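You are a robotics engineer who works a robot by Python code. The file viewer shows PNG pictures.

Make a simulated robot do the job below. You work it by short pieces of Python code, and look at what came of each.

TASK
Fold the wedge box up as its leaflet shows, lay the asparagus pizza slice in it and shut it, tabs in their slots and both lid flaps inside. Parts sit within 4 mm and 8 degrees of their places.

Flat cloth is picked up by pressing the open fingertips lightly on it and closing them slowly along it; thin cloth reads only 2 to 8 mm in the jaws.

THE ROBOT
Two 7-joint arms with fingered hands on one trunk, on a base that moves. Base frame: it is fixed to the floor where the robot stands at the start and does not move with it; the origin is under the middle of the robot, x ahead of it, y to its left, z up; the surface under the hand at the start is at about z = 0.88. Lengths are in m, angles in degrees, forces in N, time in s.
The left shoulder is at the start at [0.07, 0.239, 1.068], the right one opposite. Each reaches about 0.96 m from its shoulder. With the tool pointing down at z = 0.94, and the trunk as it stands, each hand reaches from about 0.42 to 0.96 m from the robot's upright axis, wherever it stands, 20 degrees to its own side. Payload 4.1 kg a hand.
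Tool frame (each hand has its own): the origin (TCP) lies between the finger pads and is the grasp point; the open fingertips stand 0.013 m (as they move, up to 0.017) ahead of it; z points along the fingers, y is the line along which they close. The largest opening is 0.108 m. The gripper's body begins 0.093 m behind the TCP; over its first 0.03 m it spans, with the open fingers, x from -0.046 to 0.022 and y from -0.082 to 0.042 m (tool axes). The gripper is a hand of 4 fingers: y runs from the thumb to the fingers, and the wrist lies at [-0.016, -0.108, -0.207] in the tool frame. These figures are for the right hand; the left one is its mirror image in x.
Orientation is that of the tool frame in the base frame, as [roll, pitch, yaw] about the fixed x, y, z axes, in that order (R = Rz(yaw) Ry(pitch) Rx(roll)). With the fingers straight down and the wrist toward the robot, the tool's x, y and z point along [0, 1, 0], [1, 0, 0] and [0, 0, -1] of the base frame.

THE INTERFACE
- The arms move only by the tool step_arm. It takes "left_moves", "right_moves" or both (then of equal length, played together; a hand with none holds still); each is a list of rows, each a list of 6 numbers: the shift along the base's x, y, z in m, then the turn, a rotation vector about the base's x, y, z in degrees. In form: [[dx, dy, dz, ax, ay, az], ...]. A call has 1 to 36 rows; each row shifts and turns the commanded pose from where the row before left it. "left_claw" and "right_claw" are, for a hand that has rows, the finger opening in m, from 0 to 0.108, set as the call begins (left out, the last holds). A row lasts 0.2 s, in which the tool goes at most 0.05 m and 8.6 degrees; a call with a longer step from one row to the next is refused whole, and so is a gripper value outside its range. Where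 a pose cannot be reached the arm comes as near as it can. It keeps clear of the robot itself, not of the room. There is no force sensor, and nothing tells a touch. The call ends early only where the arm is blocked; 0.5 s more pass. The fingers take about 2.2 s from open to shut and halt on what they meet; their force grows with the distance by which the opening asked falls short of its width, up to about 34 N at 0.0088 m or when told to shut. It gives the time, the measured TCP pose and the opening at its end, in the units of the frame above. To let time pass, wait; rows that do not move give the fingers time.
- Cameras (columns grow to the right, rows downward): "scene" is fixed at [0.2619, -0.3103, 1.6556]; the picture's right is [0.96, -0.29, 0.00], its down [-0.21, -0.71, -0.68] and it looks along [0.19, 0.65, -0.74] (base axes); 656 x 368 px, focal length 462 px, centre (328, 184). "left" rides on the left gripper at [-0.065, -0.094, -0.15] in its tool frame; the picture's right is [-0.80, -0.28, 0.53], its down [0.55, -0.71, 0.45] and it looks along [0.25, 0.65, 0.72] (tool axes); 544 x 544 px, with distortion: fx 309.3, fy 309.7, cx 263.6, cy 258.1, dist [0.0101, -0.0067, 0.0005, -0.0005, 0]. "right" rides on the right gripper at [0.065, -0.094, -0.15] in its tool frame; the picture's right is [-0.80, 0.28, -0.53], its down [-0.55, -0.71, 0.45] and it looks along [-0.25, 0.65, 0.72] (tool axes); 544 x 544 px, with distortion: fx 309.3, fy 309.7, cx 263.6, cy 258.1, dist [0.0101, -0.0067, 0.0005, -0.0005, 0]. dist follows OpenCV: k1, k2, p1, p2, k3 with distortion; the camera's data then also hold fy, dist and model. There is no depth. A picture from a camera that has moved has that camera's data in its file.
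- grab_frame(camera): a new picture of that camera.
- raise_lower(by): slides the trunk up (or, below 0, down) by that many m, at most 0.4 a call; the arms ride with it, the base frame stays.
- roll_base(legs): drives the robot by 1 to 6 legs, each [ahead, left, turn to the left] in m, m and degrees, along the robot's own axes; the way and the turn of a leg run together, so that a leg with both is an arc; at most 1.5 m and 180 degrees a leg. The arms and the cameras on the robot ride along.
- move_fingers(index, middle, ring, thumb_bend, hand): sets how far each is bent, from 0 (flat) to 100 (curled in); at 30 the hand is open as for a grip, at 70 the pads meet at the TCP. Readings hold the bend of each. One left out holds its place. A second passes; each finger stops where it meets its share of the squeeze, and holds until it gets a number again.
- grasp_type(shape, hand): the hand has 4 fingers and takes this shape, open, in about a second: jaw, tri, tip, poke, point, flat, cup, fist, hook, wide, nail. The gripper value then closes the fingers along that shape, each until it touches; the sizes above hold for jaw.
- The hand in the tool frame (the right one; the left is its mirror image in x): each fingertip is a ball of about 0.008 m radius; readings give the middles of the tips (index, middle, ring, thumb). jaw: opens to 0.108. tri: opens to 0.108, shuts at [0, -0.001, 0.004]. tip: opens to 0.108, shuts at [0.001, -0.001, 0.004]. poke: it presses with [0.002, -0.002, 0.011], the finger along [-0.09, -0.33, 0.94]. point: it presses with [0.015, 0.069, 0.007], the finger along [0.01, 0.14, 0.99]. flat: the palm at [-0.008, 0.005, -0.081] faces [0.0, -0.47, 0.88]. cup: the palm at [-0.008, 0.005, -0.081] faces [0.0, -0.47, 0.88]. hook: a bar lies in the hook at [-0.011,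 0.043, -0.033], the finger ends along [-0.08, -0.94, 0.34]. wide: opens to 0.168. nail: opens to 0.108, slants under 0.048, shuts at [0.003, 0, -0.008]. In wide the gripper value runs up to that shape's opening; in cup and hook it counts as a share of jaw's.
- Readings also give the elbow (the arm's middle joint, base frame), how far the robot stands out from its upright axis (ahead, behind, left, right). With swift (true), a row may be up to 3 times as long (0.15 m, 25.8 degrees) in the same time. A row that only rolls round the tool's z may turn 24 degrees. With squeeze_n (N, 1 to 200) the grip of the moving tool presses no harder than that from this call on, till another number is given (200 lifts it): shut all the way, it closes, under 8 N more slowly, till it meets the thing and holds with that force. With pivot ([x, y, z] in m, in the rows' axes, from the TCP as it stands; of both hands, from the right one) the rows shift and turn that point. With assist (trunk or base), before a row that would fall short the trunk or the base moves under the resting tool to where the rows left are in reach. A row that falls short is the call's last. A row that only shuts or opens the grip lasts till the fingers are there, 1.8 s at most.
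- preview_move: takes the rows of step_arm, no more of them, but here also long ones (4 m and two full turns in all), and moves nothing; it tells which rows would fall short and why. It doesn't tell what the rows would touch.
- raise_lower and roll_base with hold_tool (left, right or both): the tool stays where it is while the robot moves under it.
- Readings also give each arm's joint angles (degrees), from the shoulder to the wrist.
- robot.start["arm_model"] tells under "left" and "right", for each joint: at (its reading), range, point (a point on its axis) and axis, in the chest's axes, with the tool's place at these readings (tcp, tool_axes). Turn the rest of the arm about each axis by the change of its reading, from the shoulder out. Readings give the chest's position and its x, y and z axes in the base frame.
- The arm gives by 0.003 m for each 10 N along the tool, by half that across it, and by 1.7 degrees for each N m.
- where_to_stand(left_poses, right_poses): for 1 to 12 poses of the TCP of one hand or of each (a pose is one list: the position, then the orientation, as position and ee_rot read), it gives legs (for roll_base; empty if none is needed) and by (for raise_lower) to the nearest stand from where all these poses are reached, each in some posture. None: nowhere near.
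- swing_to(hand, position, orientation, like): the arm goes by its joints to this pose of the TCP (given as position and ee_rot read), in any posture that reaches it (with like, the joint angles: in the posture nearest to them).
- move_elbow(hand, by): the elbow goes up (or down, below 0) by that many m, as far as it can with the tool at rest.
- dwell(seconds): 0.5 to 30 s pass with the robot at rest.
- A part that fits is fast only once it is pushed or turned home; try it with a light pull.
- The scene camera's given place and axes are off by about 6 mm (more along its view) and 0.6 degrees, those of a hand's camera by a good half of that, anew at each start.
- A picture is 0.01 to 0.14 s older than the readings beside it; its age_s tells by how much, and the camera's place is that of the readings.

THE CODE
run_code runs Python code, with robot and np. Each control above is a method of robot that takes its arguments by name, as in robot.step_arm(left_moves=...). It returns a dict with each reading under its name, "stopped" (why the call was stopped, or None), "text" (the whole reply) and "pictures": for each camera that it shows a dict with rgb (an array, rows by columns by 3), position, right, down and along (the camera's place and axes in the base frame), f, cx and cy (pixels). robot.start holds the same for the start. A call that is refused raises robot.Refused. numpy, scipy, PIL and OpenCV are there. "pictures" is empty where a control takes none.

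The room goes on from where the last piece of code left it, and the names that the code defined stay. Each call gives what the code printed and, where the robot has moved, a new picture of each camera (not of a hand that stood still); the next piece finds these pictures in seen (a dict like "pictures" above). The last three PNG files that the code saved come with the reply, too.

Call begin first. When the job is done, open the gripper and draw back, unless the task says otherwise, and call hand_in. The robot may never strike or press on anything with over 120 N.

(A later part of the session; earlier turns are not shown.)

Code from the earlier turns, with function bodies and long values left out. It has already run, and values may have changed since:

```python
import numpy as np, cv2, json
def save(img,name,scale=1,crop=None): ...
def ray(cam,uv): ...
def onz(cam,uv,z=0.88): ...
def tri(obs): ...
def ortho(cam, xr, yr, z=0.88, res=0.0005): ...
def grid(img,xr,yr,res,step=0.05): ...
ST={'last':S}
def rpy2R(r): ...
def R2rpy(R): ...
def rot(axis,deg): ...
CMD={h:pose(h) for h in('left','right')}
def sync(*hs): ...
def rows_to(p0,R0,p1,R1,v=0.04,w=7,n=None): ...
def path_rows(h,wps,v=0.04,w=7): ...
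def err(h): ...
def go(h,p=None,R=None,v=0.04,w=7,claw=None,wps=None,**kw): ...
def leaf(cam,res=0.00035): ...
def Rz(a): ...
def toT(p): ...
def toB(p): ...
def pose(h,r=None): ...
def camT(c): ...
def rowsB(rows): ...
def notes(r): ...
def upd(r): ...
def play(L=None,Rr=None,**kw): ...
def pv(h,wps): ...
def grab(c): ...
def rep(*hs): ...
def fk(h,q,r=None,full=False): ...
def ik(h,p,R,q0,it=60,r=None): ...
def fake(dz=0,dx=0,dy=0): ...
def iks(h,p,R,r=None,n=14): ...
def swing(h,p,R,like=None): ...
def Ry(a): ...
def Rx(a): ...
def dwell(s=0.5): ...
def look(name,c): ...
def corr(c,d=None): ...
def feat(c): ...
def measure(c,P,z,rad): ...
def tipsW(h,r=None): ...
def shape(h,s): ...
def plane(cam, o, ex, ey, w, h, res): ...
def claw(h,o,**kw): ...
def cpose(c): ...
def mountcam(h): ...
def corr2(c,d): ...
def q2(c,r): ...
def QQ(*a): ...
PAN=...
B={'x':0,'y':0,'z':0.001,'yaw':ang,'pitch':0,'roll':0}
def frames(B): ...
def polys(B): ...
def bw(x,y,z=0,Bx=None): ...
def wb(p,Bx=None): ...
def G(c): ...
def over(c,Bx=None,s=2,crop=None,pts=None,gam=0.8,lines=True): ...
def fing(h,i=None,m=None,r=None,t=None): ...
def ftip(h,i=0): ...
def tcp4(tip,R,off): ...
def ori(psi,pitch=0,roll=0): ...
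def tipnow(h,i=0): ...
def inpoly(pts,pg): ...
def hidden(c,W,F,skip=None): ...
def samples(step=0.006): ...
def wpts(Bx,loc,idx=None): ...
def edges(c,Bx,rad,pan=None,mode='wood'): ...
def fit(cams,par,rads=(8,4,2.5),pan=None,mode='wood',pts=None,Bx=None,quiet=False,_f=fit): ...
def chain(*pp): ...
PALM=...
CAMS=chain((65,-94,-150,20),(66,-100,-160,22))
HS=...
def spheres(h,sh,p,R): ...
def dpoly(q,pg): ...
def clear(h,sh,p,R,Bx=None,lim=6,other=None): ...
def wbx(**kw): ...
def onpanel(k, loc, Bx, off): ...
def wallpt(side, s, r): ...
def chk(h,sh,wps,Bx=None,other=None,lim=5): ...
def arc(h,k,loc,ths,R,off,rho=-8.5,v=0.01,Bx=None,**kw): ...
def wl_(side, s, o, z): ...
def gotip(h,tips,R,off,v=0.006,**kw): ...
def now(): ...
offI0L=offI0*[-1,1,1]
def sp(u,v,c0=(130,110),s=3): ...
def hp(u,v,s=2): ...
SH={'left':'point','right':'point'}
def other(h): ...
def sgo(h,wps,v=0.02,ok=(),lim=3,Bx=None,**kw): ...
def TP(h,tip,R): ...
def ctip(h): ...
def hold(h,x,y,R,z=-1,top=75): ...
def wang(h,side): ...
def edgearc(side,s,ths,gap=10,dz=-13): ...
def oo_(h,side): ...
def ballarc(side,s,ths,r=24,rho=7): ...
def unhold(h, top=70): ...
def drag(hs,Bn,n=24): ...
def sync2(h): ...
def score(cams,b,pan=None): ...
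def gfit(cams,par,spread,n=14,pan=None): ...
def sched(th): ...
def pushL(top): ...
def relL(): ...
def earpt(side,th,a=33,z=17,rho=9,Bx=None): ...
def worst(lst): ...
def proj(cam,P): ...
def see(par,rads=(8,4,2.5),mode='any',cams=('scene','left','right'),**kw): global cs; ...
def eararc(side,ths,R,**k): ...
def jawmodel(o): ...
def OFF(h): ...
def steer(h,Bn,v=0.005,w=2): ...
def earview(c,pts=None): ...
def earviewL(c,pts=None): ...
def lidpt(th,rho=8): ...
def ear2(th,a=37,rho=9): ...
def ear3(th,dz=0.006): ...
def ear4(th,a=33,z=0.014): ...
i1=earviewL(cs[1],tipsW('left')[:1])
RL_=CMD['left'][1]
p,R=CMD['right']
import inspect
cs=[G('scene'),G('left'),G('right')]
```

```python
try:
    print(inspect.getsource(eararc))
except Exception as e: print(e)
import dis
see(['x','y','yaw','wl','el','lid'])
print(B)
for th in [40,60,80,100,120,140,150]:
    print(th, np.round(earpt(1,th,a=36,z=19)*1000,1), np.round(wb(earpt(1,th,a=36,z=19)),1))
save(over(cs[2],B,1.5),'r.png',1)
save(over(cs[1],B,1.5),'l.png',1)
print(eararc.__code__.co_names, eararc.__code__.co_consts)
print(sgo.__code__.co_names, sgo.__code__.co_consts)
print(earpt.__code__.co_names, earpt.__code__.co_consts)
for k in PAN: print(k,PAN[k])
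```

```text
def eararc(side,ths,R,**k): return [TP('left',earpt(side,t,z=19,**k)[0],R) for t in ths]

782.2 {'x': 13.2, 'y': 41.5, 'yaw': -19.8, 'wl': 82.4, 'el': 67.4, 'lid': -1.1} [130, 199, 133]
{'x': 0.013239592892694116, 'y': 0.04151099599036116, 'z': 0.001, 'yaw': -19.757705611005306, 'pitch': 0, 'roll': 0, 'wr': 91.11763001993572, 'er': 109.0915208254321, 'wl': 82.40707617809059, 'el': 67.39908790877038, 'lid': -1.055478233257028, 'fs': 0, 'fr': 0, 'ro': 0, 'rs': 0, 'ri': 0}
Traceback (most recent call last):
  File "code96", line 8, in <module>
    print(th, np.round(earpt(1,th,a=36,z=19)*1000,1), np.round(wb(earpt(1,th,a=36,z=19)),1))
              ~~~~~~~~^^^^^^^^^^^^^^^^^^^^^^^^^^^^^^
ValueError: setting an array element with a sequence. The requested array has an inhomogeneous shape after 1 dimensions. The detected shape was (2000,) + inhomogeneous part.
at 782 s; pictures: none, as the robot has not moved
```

```python
for k in PAN: print(k,PAN[k])
print(OFF)
for k in HS: print(k, np.array(HS[k]).shape if not isinstance(HS[k],dict) else HS[k].keys())
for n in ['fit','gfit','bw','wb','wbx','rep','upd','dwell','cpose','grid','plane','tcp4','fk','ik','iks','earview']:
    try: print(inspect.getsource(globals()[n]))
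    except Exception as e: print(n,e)
```

```text
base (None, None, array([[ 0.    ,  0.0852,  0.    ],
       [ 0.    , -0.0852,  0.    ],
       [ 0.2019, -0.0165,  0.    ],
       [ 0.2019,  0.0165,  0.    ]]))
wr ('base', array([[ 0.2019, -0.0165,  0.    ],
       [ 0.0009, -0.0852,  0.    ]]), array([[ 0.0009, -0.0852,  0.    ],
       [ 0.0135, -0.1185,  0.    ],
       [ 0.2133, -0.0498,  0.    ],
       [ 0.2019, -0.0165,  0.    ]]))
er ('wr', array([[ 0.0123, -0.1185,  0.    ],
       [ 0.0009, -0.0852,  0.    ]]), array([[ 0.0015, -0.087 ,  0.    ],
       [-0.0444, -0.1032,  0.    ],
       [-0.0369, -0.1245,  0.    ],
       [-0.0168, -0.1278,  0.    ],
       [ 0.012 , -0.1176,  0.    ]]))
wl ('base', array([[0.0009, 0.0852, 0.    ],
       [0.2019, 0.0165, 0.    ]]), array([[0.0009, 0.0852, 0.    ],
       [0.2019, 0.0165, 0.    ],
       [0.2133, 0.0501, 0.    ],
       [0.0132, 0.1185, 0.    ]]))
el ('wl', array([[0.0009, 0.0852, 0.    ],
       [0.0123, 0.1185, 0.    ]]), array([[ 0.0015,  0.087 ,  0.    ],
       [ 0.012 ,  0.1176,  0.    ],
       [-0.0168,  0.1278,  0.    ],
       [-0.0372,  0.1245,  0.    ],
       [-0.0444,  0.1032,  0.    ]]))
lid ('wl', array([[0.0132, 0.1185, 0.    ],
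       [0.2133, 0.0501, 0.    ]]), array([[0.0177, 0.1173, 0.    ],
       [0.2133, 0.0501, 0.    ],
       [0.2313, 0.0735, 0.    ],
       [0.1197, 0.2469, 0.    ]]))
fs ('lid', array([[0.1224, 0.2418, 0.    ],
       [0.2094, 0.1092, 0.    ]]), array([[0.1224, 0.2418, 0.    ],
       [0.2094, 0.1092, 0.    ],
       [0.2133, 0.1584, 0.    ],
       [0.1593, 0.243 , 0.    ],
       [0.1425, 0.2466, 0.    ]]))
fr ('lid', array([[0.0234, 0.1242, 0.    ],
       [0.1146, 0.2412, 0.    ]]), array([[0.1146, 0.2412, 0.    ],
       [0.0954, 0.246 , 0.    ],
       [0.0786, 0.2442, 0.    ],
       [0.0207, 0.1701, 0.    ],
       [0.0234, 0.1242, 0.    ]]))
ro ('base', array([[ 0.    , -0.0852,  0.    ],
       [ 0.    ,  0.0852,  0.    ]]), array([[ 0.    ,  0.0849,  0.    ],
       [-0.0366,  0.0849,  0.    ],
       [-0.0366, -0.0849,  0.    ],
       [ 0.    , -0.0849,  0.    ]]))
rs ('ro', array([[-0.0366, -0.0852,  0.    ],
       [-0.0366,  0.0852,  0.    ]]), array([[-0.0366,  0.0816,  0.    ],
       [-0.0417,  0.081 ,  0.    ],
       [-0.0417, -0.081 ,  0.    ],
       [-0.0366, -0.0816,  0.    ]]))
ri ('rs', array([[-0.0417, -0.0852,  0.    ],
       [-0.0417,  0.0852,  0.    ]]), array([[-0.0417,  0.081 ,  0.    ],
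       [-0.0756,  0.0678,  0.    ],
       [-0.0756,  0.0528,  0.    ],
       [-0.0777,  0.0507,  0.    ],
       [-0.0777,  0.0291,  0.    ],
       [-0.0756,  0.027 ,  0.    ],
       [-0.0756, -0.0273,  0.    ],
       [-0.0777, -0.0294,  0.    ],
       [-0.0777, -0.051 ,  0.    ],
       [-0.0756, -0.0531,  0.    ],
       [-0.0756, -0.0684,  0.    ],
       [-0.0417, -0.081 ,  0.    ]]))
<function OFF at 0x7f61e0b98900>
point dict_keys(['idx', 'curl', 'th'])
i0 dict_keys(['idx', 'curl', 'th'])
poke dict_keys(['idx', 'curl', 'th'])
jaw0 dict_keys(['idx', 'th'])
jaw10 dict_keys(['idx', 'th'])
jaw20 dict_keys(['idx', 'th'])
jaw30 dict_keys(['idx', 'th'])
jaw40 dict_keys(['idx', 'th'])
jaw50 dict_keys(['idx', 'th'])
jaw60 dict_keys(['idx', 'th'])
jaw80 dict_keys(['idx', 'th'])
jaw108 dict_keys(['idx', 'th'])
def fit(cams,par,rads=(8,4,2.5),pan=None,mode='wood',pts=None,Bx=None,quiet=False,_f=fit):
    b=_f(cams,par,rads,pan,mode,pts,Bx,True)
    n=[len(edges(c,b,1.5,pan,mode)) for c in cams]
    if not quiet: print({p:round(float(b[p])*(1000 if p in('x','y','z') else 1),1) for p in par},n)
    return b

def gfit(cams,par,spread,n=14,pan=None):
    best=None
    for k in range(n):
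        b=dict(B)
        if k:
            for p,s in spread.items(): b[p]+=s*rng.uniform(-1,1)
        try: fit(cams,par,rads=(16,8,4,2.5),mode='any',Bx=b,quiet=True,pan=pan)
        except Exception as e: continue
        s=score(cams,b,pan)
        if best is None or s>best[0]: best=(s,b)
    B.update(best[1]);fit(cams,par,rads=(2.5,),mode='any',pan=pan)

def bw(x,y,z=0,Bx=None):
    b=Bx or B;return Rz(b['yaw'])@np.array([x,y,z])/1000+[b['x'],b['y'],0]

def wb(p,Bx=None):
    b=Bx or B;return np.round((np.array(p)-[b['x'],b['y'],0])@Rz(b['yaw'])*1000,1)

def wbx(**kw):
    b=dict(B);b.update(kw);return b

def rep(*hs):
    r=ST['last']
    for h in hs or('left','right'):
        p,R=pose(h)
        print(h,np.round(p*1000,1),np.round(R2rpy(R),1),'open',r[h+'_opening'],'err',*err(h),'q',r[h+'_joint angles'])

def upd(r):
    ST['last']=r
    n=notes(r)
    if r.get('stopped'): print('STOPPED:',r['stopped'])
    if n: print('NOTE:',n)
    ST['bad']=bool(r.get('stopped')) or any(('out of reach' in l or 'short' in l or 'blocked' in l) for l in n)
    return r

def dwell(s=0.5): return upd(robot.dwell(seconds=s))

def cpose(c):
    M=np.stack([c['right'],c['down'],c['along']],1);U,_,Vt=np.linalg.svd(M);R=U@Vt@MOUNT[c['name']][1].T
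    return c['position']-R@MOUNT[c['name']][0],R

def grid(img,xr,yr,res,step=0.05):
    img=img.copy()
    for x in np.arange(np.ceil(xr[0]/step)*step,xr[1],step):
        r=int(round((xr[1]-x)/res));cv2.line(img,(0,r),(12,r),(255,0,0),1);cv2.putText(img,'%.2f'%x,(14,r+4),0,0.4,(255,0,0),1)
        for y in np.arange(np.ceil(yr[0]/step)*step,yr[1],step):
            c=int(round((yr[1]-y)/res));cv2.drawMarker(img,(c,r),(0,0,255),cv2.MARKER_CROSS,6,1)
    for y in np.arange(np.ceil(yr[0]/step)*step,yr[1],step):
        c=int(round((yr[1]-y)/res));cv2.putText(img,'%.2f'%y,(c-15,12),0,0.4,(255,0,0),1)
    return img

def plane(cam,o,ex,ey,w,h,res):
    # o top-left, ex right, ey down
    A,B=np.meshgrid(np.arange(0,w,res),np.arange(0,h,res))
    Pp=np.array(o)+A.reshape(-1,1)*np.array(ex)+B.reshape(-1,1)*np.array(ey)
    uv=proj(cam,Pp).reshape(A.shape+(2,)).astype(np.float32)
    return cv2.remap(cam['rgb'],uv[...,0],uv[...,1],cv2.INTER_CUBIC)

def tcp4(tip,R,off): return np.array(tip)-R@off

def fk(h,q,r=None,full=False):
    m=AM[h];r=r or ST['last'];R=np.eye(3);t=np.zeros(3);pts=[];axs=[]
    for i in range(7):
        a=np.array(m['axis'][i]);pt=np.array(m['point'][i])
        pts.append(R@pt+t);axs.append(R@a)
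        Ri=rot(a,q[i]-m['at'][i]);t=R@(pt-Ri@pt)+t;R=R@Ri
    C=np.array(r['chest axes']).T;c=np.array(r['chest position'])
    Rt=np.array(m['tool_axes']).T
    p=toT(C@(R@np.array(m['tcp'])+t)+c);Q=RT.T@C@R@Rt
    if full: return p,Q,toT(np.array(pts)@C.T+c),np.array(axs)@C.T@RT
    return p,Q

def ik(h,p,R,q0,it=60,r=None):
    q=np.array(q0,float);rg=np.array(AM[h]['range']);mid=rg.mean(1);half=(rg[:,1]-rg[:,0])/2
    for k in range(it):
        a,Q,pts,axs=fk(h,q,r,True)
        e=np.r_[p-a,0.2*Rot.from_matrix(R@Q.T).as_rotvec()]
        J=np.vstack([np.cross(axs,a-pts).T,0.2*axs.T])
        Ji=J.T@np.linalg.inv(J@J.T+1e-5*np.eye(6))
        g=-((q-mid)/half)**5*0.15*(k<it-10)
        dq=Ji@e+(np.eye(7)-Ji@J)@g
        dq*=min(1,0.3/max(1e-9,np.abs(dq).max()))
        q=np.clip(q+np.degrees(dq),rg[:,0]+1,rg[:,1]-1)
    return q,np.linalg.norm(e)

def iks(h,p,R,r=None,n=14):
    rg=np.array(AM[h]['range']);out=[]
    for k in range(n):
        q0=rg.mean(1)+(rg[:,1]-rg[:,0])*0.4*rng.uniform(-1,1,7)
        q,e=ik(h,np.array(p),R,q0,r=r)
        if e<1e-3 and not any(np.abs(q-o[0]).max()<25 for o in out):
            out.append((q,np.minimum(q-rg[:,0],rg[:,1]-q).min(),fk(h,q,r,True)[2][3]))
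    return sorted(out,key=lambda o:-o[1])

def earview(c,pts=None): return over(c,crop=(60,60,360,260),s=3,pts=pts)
at 782 s; pictures: none, as the robot has not moved
```

```python
for th in [40,60,80,100,120,140,150]:
    print(th, wb(earpt(1,th,a=36,z=19)[0]))
print(HS['point'])
print(wb(ctip('left')))
```

```text
40 [-36.   80.6  19. ]
60 [-32.2  68.2  19. ]
80 [-24.4  57.9  19. ]
100 [-13.5  50.9  19. ]
120 [-1.  48.1 19. ]
140 [11.9 49.7 19. ]
150 [17.9 52.1 19. ]
{'idx': array([[ 0.009 ,  0.035 , -0.085 ,  0.01  ],
       [ 0.0094,  0.0386, -0.0796,  0.01  ],
       [ 0.0097,  0.0423, -0.0742,  0.01  ],
       [ 0.0101,  0.0459, -0.0689,  0.01  ],
       [ 0.0105,  0.0495, -0.0635,  0.01  ],
       [ 0.0109,  0.0531, -0.0581,  0.01  ],
       [ 0.0112,  0.0568, -0.0527,  0.01  ],
       [ 0.0116,  0.0604, -0.0474,  0.01  ],
       [ 0.012 ,  0.064 , -0.042 ,  0.01  ],
       [ 0.012 ,  0.064 , -0.042 ,  0.01  ],
       [ 0.0125,  0.0658, -0.0352,  0.0097],
       [ 0.013 ,  0.0675, -0.0285,  0.0095],
       [ 0.0135,  0.0693, -0.0217,  0.0092],
       [ 0.014 ,  0.071 , -0.015 ,  0.009 ],
       [ 0.014 ,  0.071 , -0.015 ,  0.009 ],
       [ 0.0145,  0.0695, -0.0075,  0.0083],
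       [ 0.015 ,  0.068 ,  0.    ,  0.0075]]), 'curl': array([[-0.01  ,  0.028 , -0.085 ,  0.01  ],
       [-0.01  ,  0.0267, -0.0788,  0.01  ],
       [-0.01  ,  0.0255, -0.0725,  0.01  ],
       [-0.01  ,  0.0243, -0.0663,  0.01  ],
       [-0.01  ,  0.023 , -0.06  ,  0.01  ],
       [-0.01  ,  0.0217, -0.0537,  0.01  ],
       [-0.01  ,  0.0205, -0.0475,  0.01  ],
       [-0.01  ,  0.0192, -0.0413,  0.01  ],
       [-0.01  ,  0.018 , -0.035 ,  0.01  ],
       [-0.01  ,  0.018 , -0.035 ,  0.01  ],
       [-0.01  ,  0.0116, -0.0358,  0.0098],
       [-0.01  ,  0.0052, -0.0366,  0.0096],
       [-0.01  , -0.0012, -0.0374,  0.0094],
       [-0.01  , -0.0076, -0.0382,  0.0092],
       [-0.01  , -0.014 , -0.039 ,  0.009 ],
       [-0.01  , -0.014 , -0.039 ,  0.009 ],
       [-0.01  , -0.012 , -0.0453,  0.0087],
       [-0.01  , -0.01  , -0.0517,  0.0083],
       [-0.01  , -0.008 , -0.058 ,  0.008 ],
       [-0.03  ,  0.015 , -0.085 ,  0.01  ],
       [-0.0297,  0.014 , -0.0789,  0.01  ],
       [-0.0294,  0.013 , -0.0727,  0.01  ],
       [-0.0291,  0.012 , -0.0666,  0.01  ],
       [-0.0289,  0.011 , -0.0604,  0.01  ],
       [-0.0286,  0.01  , -0.0543,  0.01  ],
       [-0.0283,  0.009 , -0.0481,  0.01  ],
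       [-0.028 ,  0.008 , -0.042 ,  0.01  ],
       [-0.028 ,  0.008 , -0.042 ,  0.01  ],
       [-0.0278,  0.001 , -0.0428,  0.0097],
       [-0.0275, -0.006 , -0.0435,  0.0095],
       [-0.0272, -0.013 , -0.0442,  0.0092],
       [-0.027 , -0.02  , -0.045 ,  0.009 ],
       [-0.027 , -0.02  , -0.045 ,  0.009 ],
       [-0.027 , -0.0167, -0.0517,  0.0087],
       [-0.027 , -0.0133, -0.0583,  0.0083],
       [-0.027 , -0.01  , -0.065 ,  0.008 ]]), 'th': array([[ 0.005 , -0.028 , -0.105 ,  0.017 ],
       [ 0.0054, -0.0268, -0.099 ,  0.017 ],
       [ 0.0058, -0.0256, -0.093 ,  0.017 ],
       [ 0.0062, -0.0244, -0.087 ,  0.017 ],
       [ 0.0066, -0.0232, -0.081 ,  0.017 ],
       [ 0.007 , -0.022 , -0.075 ,  0.017 ],
       [ 0.007 , -0.022 , -0.075 ,  0.017 ],
       [ 0.0073, -0.0203, -0.0673,  0.0153],
       [ 0.0077, -0.0187, -0.0597,  0.0137],
       [ 0.008 , -0.017 , -0.052 ,  0.012 ],
       [ 0.008 , -0.017 , -0.052 ,  0.012 ],
       [ 0.0083, -0.0122, -0.0483,  0.0117],
       [ 0.0087, -0.0073, -0.0447,  0.0113],
       [ 0.009 , -0.0025, -0.041 ,  0.011 ],
       [ 0.0093,  0.0023, -0.0373,  0.0107],
       [ 0.0097,  0.0072, -0.0337,  0.0103],
       [ 0.01  ,  0.012 , -0.03  ,  0.01  ],
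       [ 0.01  ,  0.012 , -0.03  ,  0.01  ],
       [ 0.0105,  0.018 , -0.0305,  0.0095],
       [ 0.011 ,  0.024 , -0.031 ,  0.009 ],
       [ 0.0115,  0.03  , -0.0315,  0.0085],
       [ 0.012 ,  0.036 , -0.032 ,  0.008 ]])}
[-81.6  60.1  47.8]
at 782 s; pictures: none, as the robot has not moved
```

```python
REL=ori(B['yaw']+10,3,12)
w0=eararc(1,[40],REL,a=36)
p0=earpt(1,40,a=36,z=19)[0]
wps=[TP('left',p0+Rz(B['yaw'])@np.array([-0.02,0,0.02]),REL),w0[0]]
print(chk('left',SH['left'],wps,None,other('left'),5))
print(chk('left',SH['left'],wps+eararc(1,[60,80,100,120,140,155],REL,a=36),wbx(el=170),other('left'),5))
sgo('left',wps,v=0.02)
B0=dict(B)
go('left',wps=eararc(1,[55,70,85,100,110],REL,a=36,Bx=B0),v=0.008)
B['el']=100
cs=[G(c) for c in('scene','left','right')]
gfit(cs,['x','y','yaw','wl','el','lid'],{'yaw':6,'el':20,'x':0.005},n=8)
print(wb(tipnow('left')),err('left'))
save(over(cs[2],B,2,crop=(100,30,450,300),pts=[tipnow('left')]),'r.png',1)
save(over(cs[1],B,2,crop=(100,30,450,300)),'l.png',1)
```

```text
{}
{}
{'x': 14.6, 'y': 40.5, 'yaw': -20.4, 'wl': 77.5, 'el': 123.3, 'lid': 8.7} [144, 147, 111]
[-9.6 49.8 18.1] (array([ 0.4, -0.1, -0.7]), array([-0. , -0.2, -0. ]))
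at 786 s; pictures: scene, left, r.png, l.png
```

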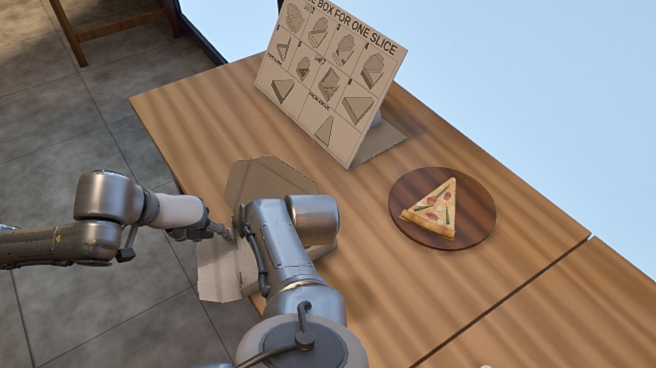

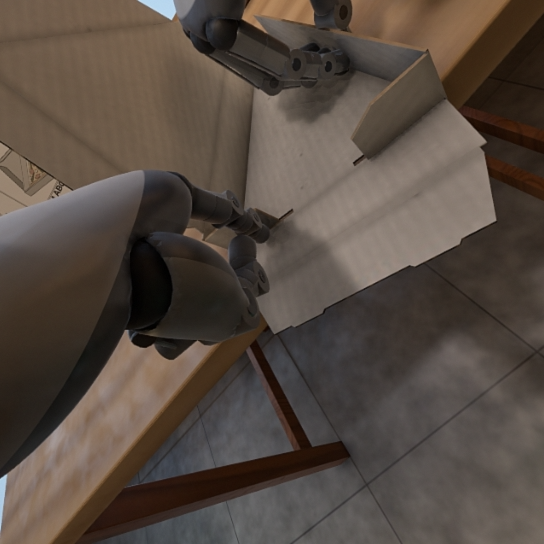

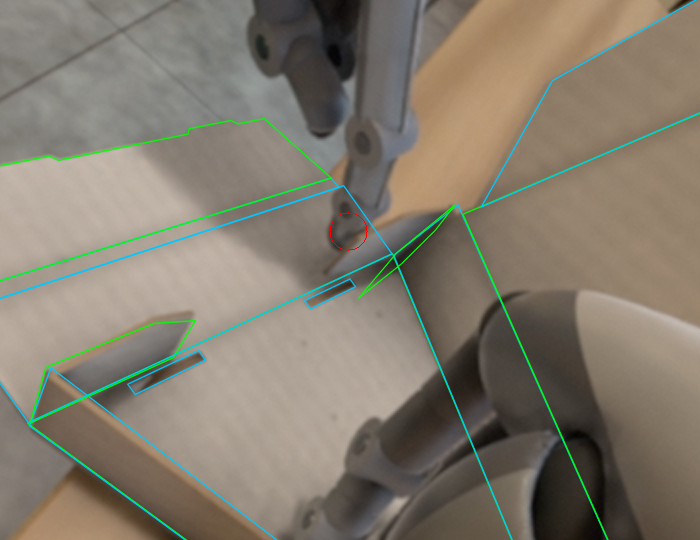

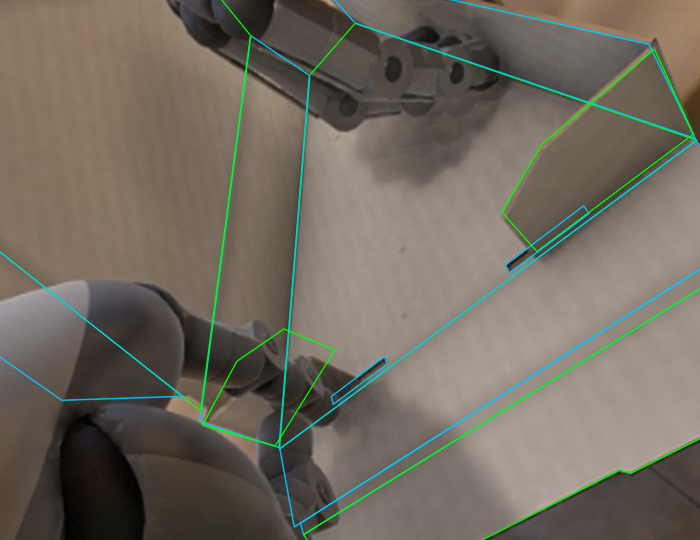

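```python
B.update(el=105,wl=83,lid=0)
fit(cs,['x','y','yaw','wl','el','lid'],rads=(4,2.5),mode='any')
B0=dict(B)
go('left',wps=eararc(1,[120,130,138],REL,a=36,Bx=B0),v=0.006)
B['el']=130
see(['x','y','yaw','wl','el','lid'])
print(wb(tipnow('left')),err('left'))
save(over(cs[2],B,3,crop=(160,60,400,240),pts=[tipnow('left')]),'r.png',1)
save(over(cs[2],B,3,crop=(160,60,400,240),lines=False),'r2.png',1)
save(over(cs[1],B,2,crop=(100,30,500,300)),'l.png',1)
```

```text
{'x': 14.6, 'y': 40.5, 'yaw': -20.4, 'wl': 78.1, 'el': 107.2, 'lid': 8.0} [139, 156, 108]
787.9 {'x': 16.0, 'y': 41.9, 'yaw': -20.6, 'wl': 94.4, 'el': 141.5, 'lid': -15.2} [139, 146, 116]
[ 9.  46.9 18.4] (array([ 0.9, -1.5, -0.7]), array([-0. , -0.2, -0.1]))
at 788 s; pictures: scene, left, r.png, r2.png, l.png
```

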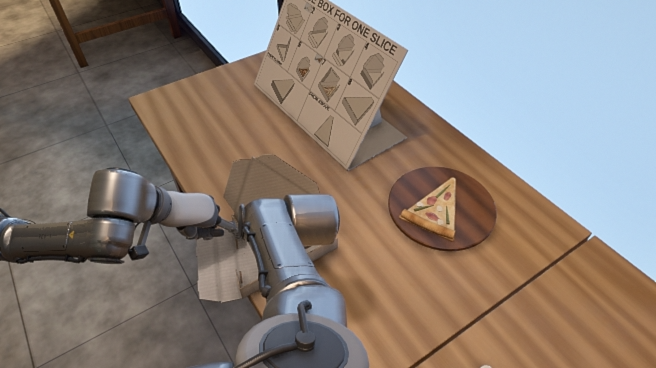

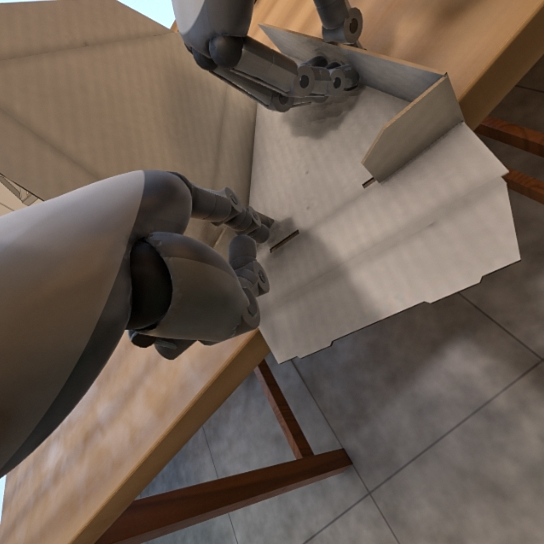

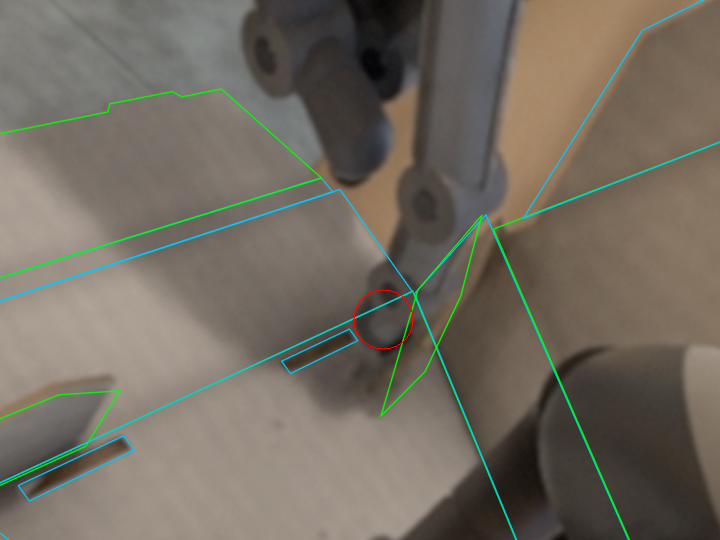

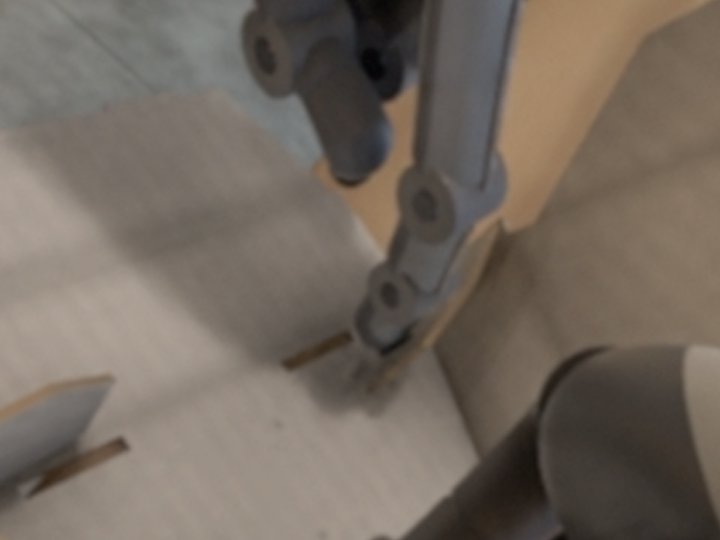

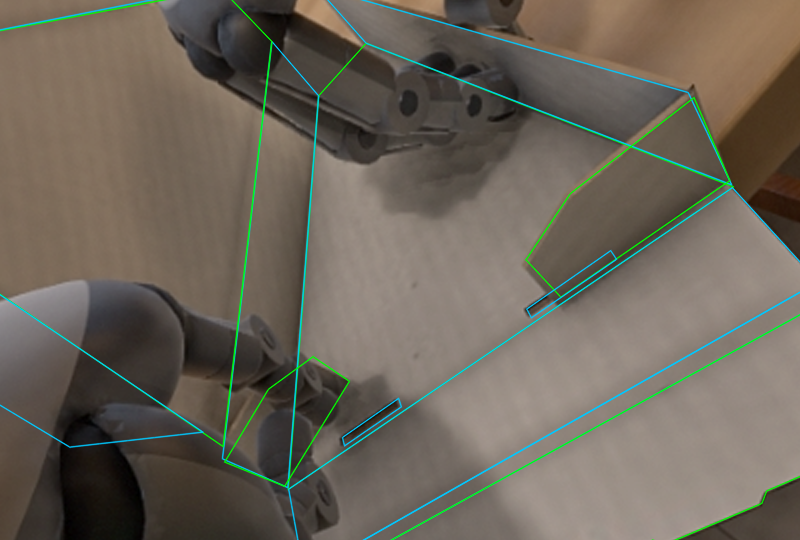

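```python
B.update(el=133,wl=81,lid=-2)
fit(cs,['x','y','yaw','wl','el'],rads=(4,2.5),mode='any')
B0=dict(B)
go('left',wps=eararc(1,[144,150],REL,a=36,Bx=B0),v=0.004)
B['el']=142
see(['x','y','yaw','wl','el'])
print(wb(tipnow('left')),err('left'))
save(over(cs[2],B,3,crop=(160,60,400,240),pts=[tipnow('left')]),'r.png',1)
save(over(cs[2],B,3,crop=(160,60,400,240),lines=False),'r2.png',1)
save(over(cs[1],B,2,crop=(100,30,500,300)),'l.png',1)
```

```text
{'x': 16.1, 'y': 41.9, 'yaw': -20.6, 'wl': 84.2, 'el': 131.7} [134, 144, 103]
789.0 {'x': 17.0, 'y': 43.6, 'yaw': -22.6, 'wl': 83.2, 'el': 139.1} [138, 138, 99]
[14.5 50.  19.7] (array([ 0. , -1.2,  0.6]), array([-0. , -0.2, -0.1]))
at 789 s; pictures: scene, left, r.png, r2.png, l.png
```

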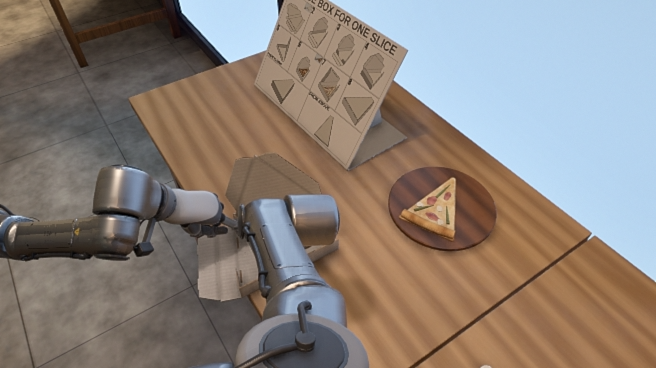

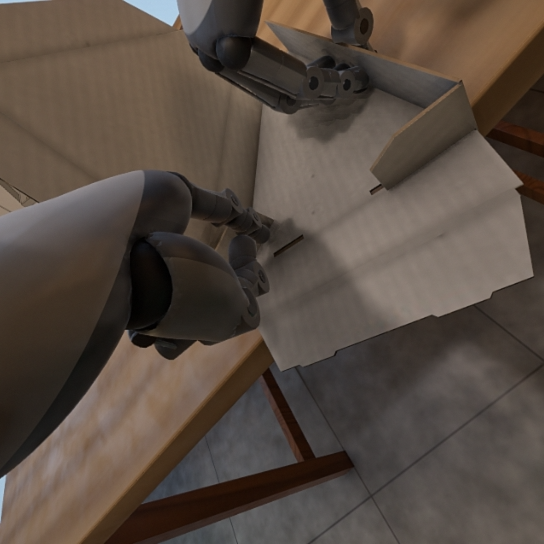

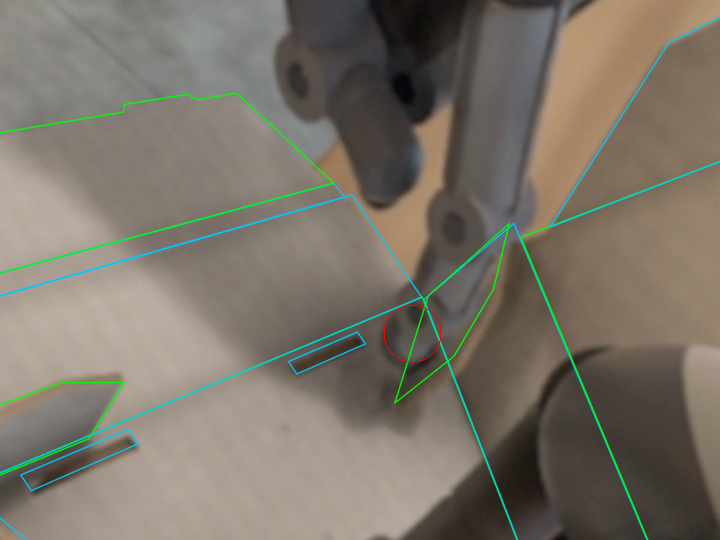

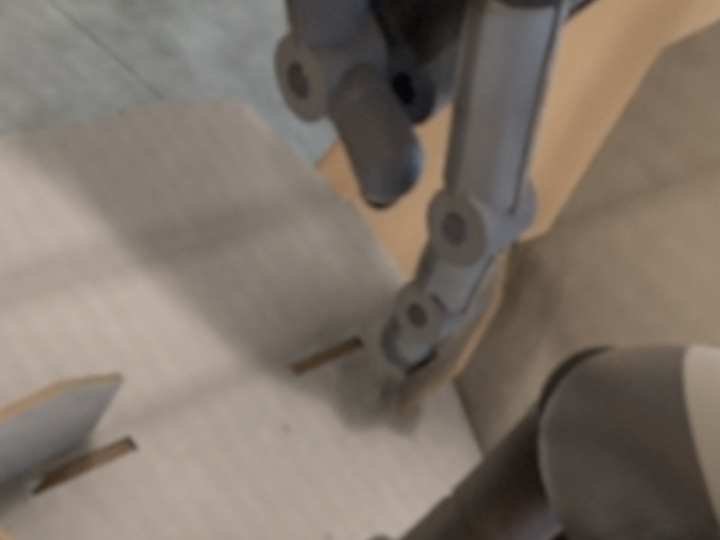

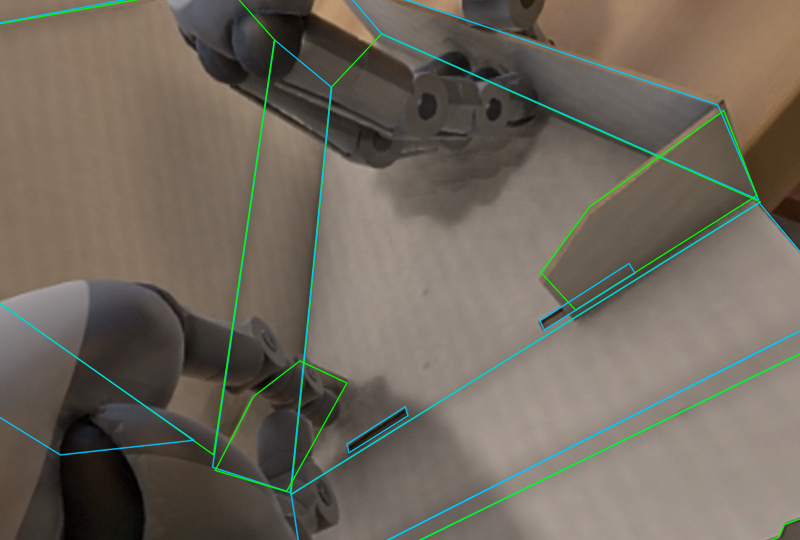

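```python
go('left',wps=eararc(1,[156],REL,a=36,Bx=B0),v=0.004)
see(['x','y','yaw','wl','el'])
go('left',wps=eararc(1,[145,130,115,100,85,70],REL,a=36,Bx=B0),v=0.006)
go('left',*TP('left',bw(-55,55,45),REL),v=0.015)
B['el']=103
see(['x','y','yaw','wl','el','lid'])
save(over(cs[2],B,3,crop=(60,60,400,300),pts=[tipnow('left')]),'r.png',1)
save(over(cs[1],B,2,crop=(100,30,500,300)),'l.png',1)
```

```text
789.7 {'x': 22.0, 'y': 44.6, 'yaw': -24.1, 'wl': 85.0, 'el': 133.7} [137, 136, 112]
793.7 {'x': 12.4, 'y': 39.5, 'yaw': -19.0, 'wl': 91.3, 'el': 115.9, 'lid': -13.1} [141, 155, 125]
at 794 s; pictures: scene, left, r.png, l.png
```

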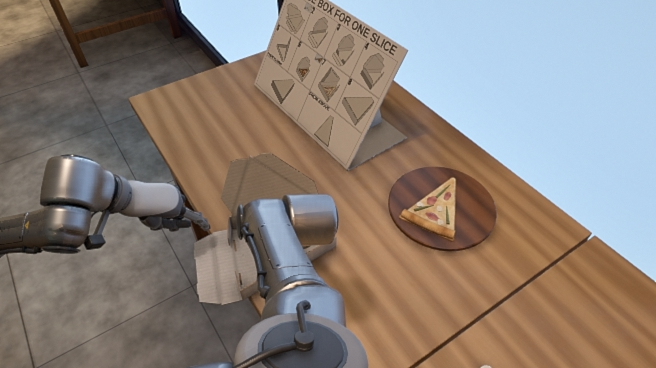

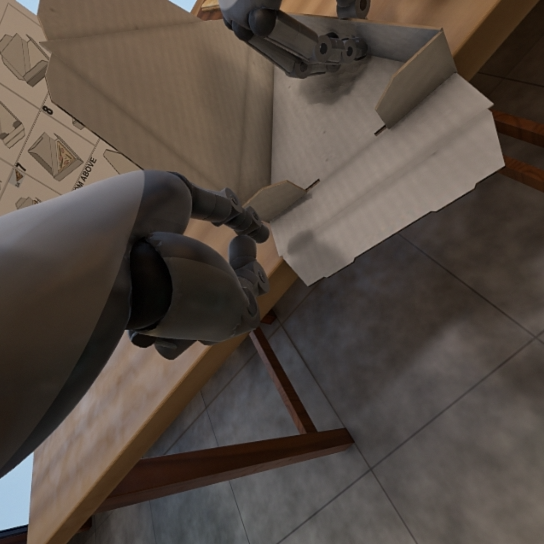

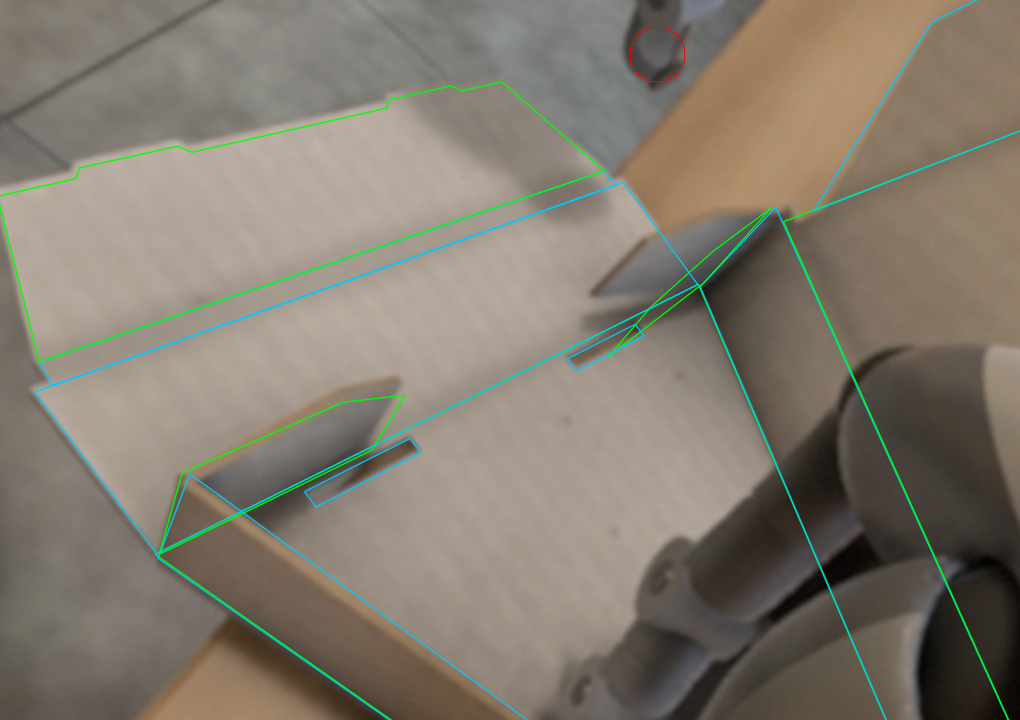

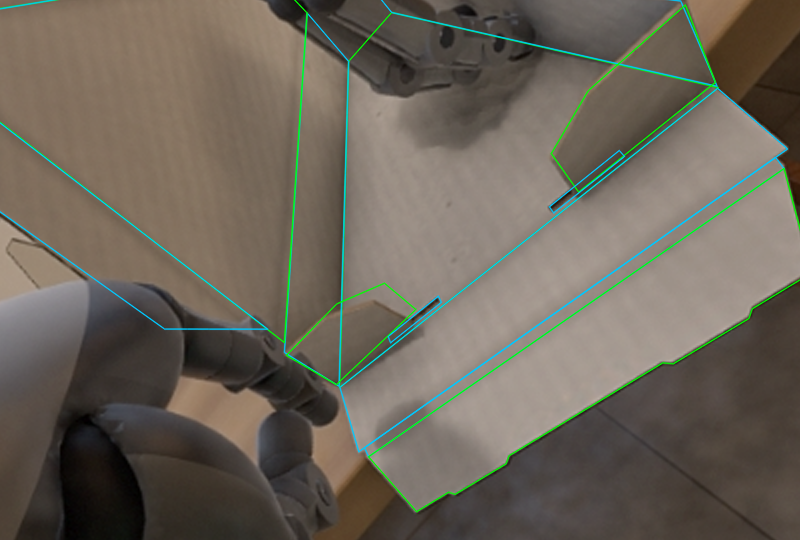

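```python
B.update(el=100,wl=82,lid=-2)
pts=[(cs[2],'el',4,(60+592/3,60+295/3)),(cs[2],'el',3,(60+640/3,60+240/3)),(cs[2],'el',1,(60+787/3,60+209/3)),(cs[1],'el',4,(100+405/2,30+318/2)),(cs[1],'el',3,(100+375/2,30+300/2))]
fit(cs,['x','y','yaw','wl','el','lid','er','wr'],rads=(4,2.5),mode='any',pts=pts)
for (c,k,i,uv) in pts: print(np.round(proj(c,polys(B)[k][i])[0]-uv,1))
P,e=tri([(cs[2],pts[0][3]),(cs[1],pts[3][3])]);print(wb(P),e)
P,e=tri([(cs[2],pts[1][3]),(cs[1],pts[4][3])]);print(wb(P),e)
save(over(cs[2],B,3,crop=(60,60,400,300),pts=[tipnow('left')]),'r.png',1)
save(over(cs[1],B,3,crop=(200,10,500,250)),'l.png',1)
```

```text
{'x': 12.6, 'y': 39.2, 'yaw': -18.9, 'wl': 82.1, 'el': 99.9, 'lid': -0.8, 'er': 106.9, 'wr': 92.5} [143, 171, 117]
[0.2 0.4]
[ 2.4 -0. ]
[-1.1 -0.2]
[3.4 2.6]
[-1.7  0.2]
[-5.7 37.3 12.5] [array([ 1.9, -0.6]), array([1.9, 0.1])]
[-6.2 39.3 31.8] [array([ 0.2, -0.1]), array([0.2, 0. ])]
at 794 s; pictures: r.png, l.png
```

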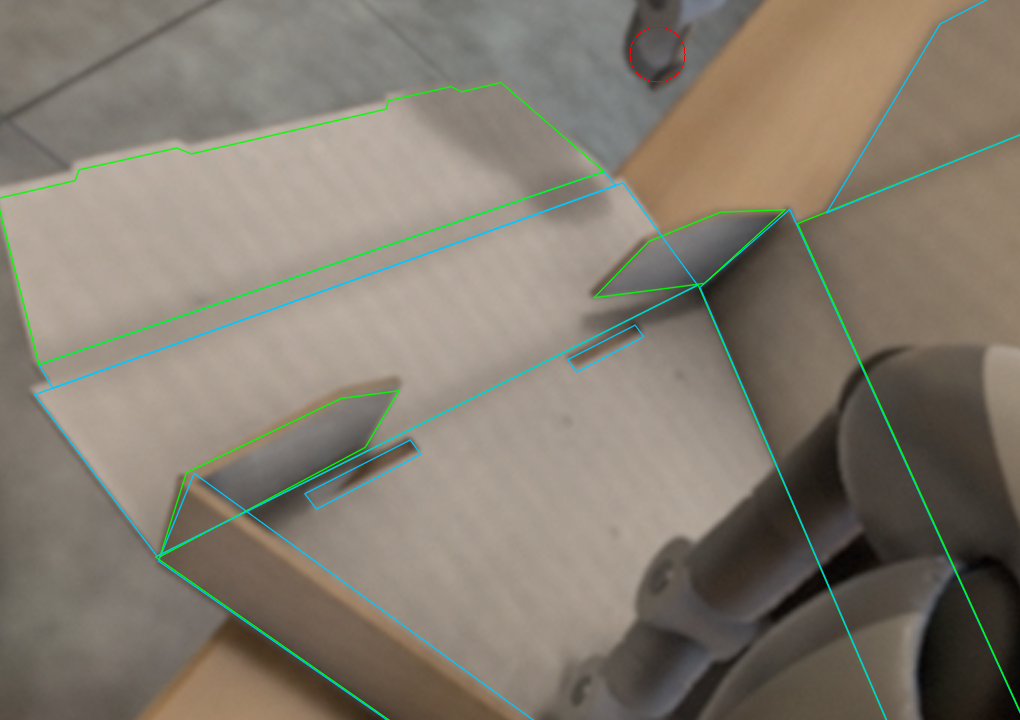

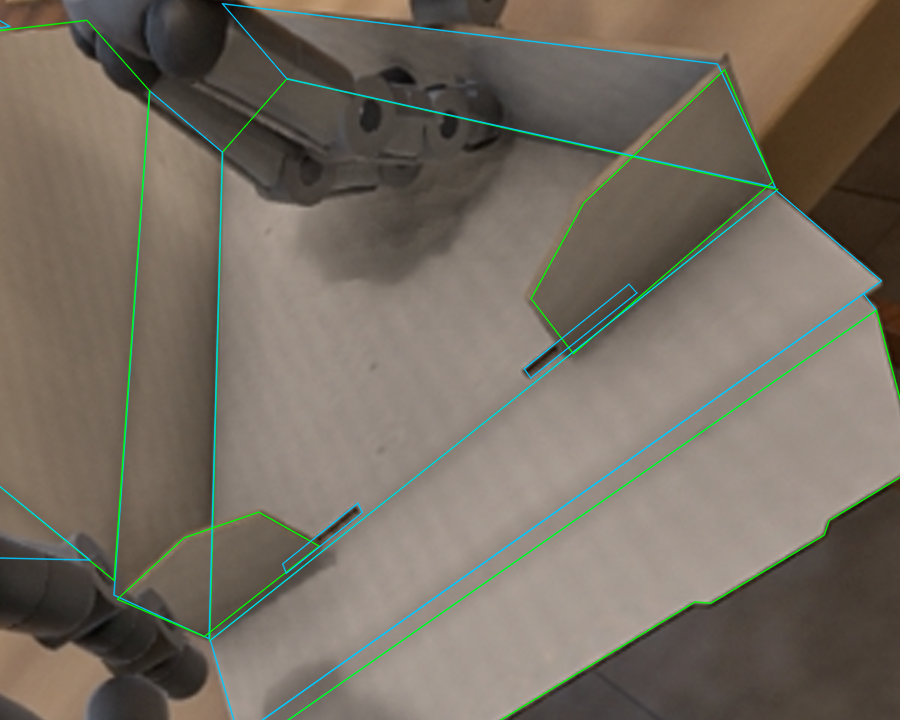

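```python
for k in ['jaw108','jaw60','jaw40','jaw20','jaw0']:
    a=HS[k]['idx'];b=HS[k]['th'];print(k,len(a),np.round(a[[0,8,13,len(a)//3-1]]*1000,1).tolist(),np.round(b[[0,-8,-1]]*1000,1).tolist())
print(np.round(PALM*1000).tolist(),np.round(CAMS*1000).tolist())
DIPL=np.array([-0.0137,0.070,-0.019])
def liftwp(pol,y=-30,rad=74,pit=None,Bx=None):
    pit=np.interp(pol,[0,30,60,90],[-30,-25,-12,0]) if pit is None else pit
    R=ori((Bx or B)['yaw'],pit)
    E=bw(-rad*np.cos(np.radians(pol)),y,1+rad*np.sin(np.radians(pol)),Bx)
    n=R@np.array([0,0.97,-0.24])
    return (E-n*0.010-R@DIPL,R)
w=[liftwp(-12,rad=90),liftwp(-12,rad=74)]+[liftwp(p) for p in (0,15,30,45,60)]
for x in w: print(wb(x[0]+x[1]@OFF('left')),clear('left','point',*x,None,5,other('left')))
pre=[TP('left',bw(-120,30,30),ori(B['yaw'],-10))]
print(pv('left',pre+w))
print(chk('left','point',pre+w[:2],None,other('left')))
```

```text
jaw108 53 [[8.5, 35.0, -85.0, 10.0], [8.5, 53.7, -38.8, 10.0], [8.5, 62.0, -14.2, 9.2], [8.5, 62.5, -1.8, 8.5]] [[5.0, -28.0, -105.0, 17.0], [-1.5, -50.5, -32.5, 11.5], [-7.0, -61.0, 3.0, 8.0]]
jaw60 53 [[8.5, 35.0, -85.0, 10.0], [8.5, 49.3, -37.7, 10.0], [8.5, 48.8, -12.1, 9.2], [8.5, 42.5, -0.5, 8.5]] [[5.0, -28.0, -105.0, 17.0], [-0.3, -38.8, -32.5, 11.5], [-3.3, -37.6, 3.0, 8.0]]
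jaw40 53 [[8.5, 35.0, -85.0, 10.0], [8.5, 47.5, -37.2, 10.0], [8.5, 43.3, -11.2, 9.2], [8.5, 34.2, -0.0, 8.5]] [[5.0, -28.0, -105.0, 17.0], [0.4, -33.2, -36.0, 11.8], [-1.8, -27.9, 3.0, 8.0]]
jaw20 53 [[8.5, 35.0, -85.0, 10.0], [8.5, 41.5, -37.3, 10.0], [8.5, 33.6, -11.1, 9.2], [8.5, 23.5, 0.1, 8.5]] [[5.0, -28.0, -105.0, 17.0], [0.9, -28.4, -36.0, 11.8], [0.0, -17.7, 3.0, 8.0]]
jaw0 53 [[8.5, 35.0, -85.0, 10.0], [8.5, 31.0, -32.0, 10.0], [8.5, 19.0, -10.4, 9.2], [8.5, 10.5, -0.2, 8.5]] [[5.0, -28.0, -105.0, 17.0], [1.5, -22.5, -32.5, 11.5], [2.0, -7.0, 3.0, 8.0]]
[[7.0, 22.0, -93.0, 16.0], [7.0, 16.0, -96.0, 16.0], [7.0, 10.0, -99.0, 17.0], [7.0, 5.0, -102.0, 17.0], [7.0, -1.0, -105.0, 17.0], [7.0, -7.0, -108.0, 18.0], [7.0, -13.0, -111.0, 18.0], [7.0, -18.0, -114.0, 18.0], [7.0, -24.0, -117.0, 19.0], [7.0, -30.0, -120.0, 19.0], [7.0, -30.0, -120.0, 19.0], [6.0, -34.0, -124.0, 19.0], [5.0, -39.0, -128.0, 20.0], [4.0, -44.0, -132.0, 20.0], [3.0, -48.0, -136.0, 20.0], [3.0, -52.0, -140.0, 20.0], [2.0, -57.0, -144.0, 21.0], [1.0, -62.0, -148.0, 21.0], [-0.0, -66.0, -152.0, 21.0], [-1.0, -70.0, -156.0, 22.0], [-2.0, -75.0, -160.0, 22.0], [-12.0, 22.0, -93.0, 16.0], [-12.0, 16.0, -96.0, 16.0], [-12.0, 10.0, -99.0, 17.0], [-12.0, 5.0, -102.0, 17.0], [-12.0, -1.0, -105.0, 17.0], [-12.0, -7.0, -108.0, 18.0], [-12.0, -13.0, -111.0, 18.0], [-12.0, -18.0, -114.0, 18.0], [-12.0, -24.0, -117.0, 19.0], [-12.0, -30.0, -120.0, 19.0], [-12.0, -30.0, -120.0, 19.0], [-12.0, -34.0, -124.0, 19.0], [-12.0, -39.0, -128.0, 20.0], [-12.0, -44.0, -132.0, 20.0], [-12.0, -48.0, -136.0, 20.0], [-13.0, -52.0, -140.0, 20.0], [-13.0, -57.0, -144.0, 21.0], [-13.0, -62.0, -148.0, 21.0], [-13.0, -66.0, -152.0, 21.0], [-13.0, -70.0, -156.0, 22.0], [-13.0, -75.0, -160.0, 22.0], [-33.0, 22.0, -93.0, 16.0],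 [-33.0, 16.0, -96.0, 16.0], [-33.0, 10.0, -99.0, 17.0], [-33.0, 5.0, -102.0, 17.0], [-33.0, -1.0, -105.0, 17.0], [-33.0, -7.0, -108.0, 18.0], [-33.0, -13.0, -111.0, 18.0], [-33.0, -18.0, -114.0, 18.0], [-33.0, -24.0, -117.0, 19.0], [-33.0, -30.0, -120.0, 19.0], [-33.0, -30.0, -120.0, 19.0], [-32.0, -34.0, -124.0, 19.0], [-32.0, -39.0, -128.0, 20.0], [-31.0, -44.0, -132.0, 20.0], [-30.0, -48.0, -136.0, 20.0], [-29.0, -52.0, -140.0, 20.0], [-29.0, -57.0, -144.0, 21.0], [-28.0, -62.0, -148.0, 21.0], [-27.0, -66.0, -152.0, 21.0], [-27.0, -70.0, -156.0, 22.0], [-26.0, -75.0, -160.0, 22.0], [-16.0, -85.0, -176.0, 36.0], [-16.0, -89.0, -181.0, 40.0], [-16.0, -93.0, -186.0, 43.0], [-16.0, -96.0, -192.0, 47.0], [-16.0, -100.0, -197.0, 51.0], [-16.0, -104.0, -202.0, 54.0], [-16.0, -108.0, -207.0, 58.0]] [[65.0, -94.0, -150.0, 20.0], [66.0, -100.0, -160.0, 22.0]]
[-87.7 -31.8 -41.1] []
[-72.1 -31.8 -37.8] []
[-73.7 -31.8 -22.4] ['idx-ri -3']
[-72.2 -31.8  -3.2] ['idx-ri -7']
[-65.8 -31.8  14.7] ['idx-ri 4']
[-56.7 -31.8  30.4] []
[-43.9 -31.8  42.8] []
every row is in reach
{}
at 794 s; pictures: scene
```

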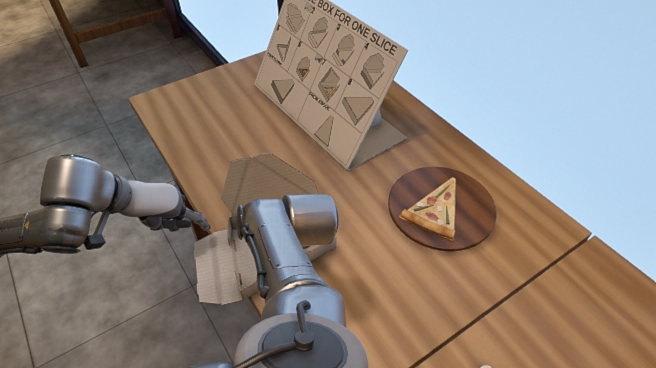

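```python
MIDL=np.array([-0.0134,0.0688,-0.0235])
def liftwp(pol,y=-30,rad=None,pit=None,Bx=None):
    pit=np.interp(pol,[0,30,60,90],[-40,-32,-15,0]) if pit is None else pit
    rad=rad or np.interp(pol,[0,55],[75,70])
    R=ori((Bx or B)['yaw'],pit)
    E=bw(-rad*np.cos(np.radians(pol)),y,1+rad*np.sin(np.radians(pol)),Bx)
    n=R@np.array([0,0.97,-0.24])
    return (E-n*0.009-R@MIDL,R)
B0=dict(B)
w=[liftwp(-10,rad=92),liftwp(-10,rad=76)]
pre=[TP('left',bw(-115,40,35),ori(B['yaw'],-10)),TP('left',bw(-115,-10,-5),ori(B['yaw'],-35))]
print(pv('left',pre+w+[liftwp(p) for p in (0,15,30,45,60)]))
for x in w+[liftwp(p) for p in (0,15,30,45,60)]: print(wb(x[0]+x[1]@OFF('left')))
sgo('left',pre+w,v=0.02)
rep('left')
go('left',wps=[liftwp(p) for p in (0,10,20,30)],v=0.008)
B.update(ro=18,rs=10,ri=8)
see(['x','y','yaw','ro','rs','ri'],rads=(12,6,3))
save(over(cs[2],B,2,crop=(0,0,450,350),pts=[tipnow('left')]),'r.png',1)
save(over(cs[1],B,2,crop=(0,0,544,400)),'l.png',1)
```

```text
every row is in reach
[-81.8 -32.1 -39.8]
[-66.1 -32.1 -37. ]
[-66.2 -32.1 -23.8]
[-64.1 -32.1  -5.3]
[-57.3 -32.1  11.3]
[-48.8 -32.1  24.8]
[-37.5 -32.1  35.4]
left [-102.1   62.3  -82.7] [139.8  -0.2  71.1] open 0.1034 err [ 2.1  0.6 -1. ] [ 0.1 -0.3 -0. ] q [-30.1, -2.4, -24.9, 94.8, -24.6, 8.7, 11.5]
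799.6 {'x': 15.6, 'y': 38.5, 'yaw': -19.4, 'ro': 14.8, 'rs': -43.8, 'ri': 78.1} [127, 92, 97]
at 800 s; pictures: scene, left, r.png, l.png
```

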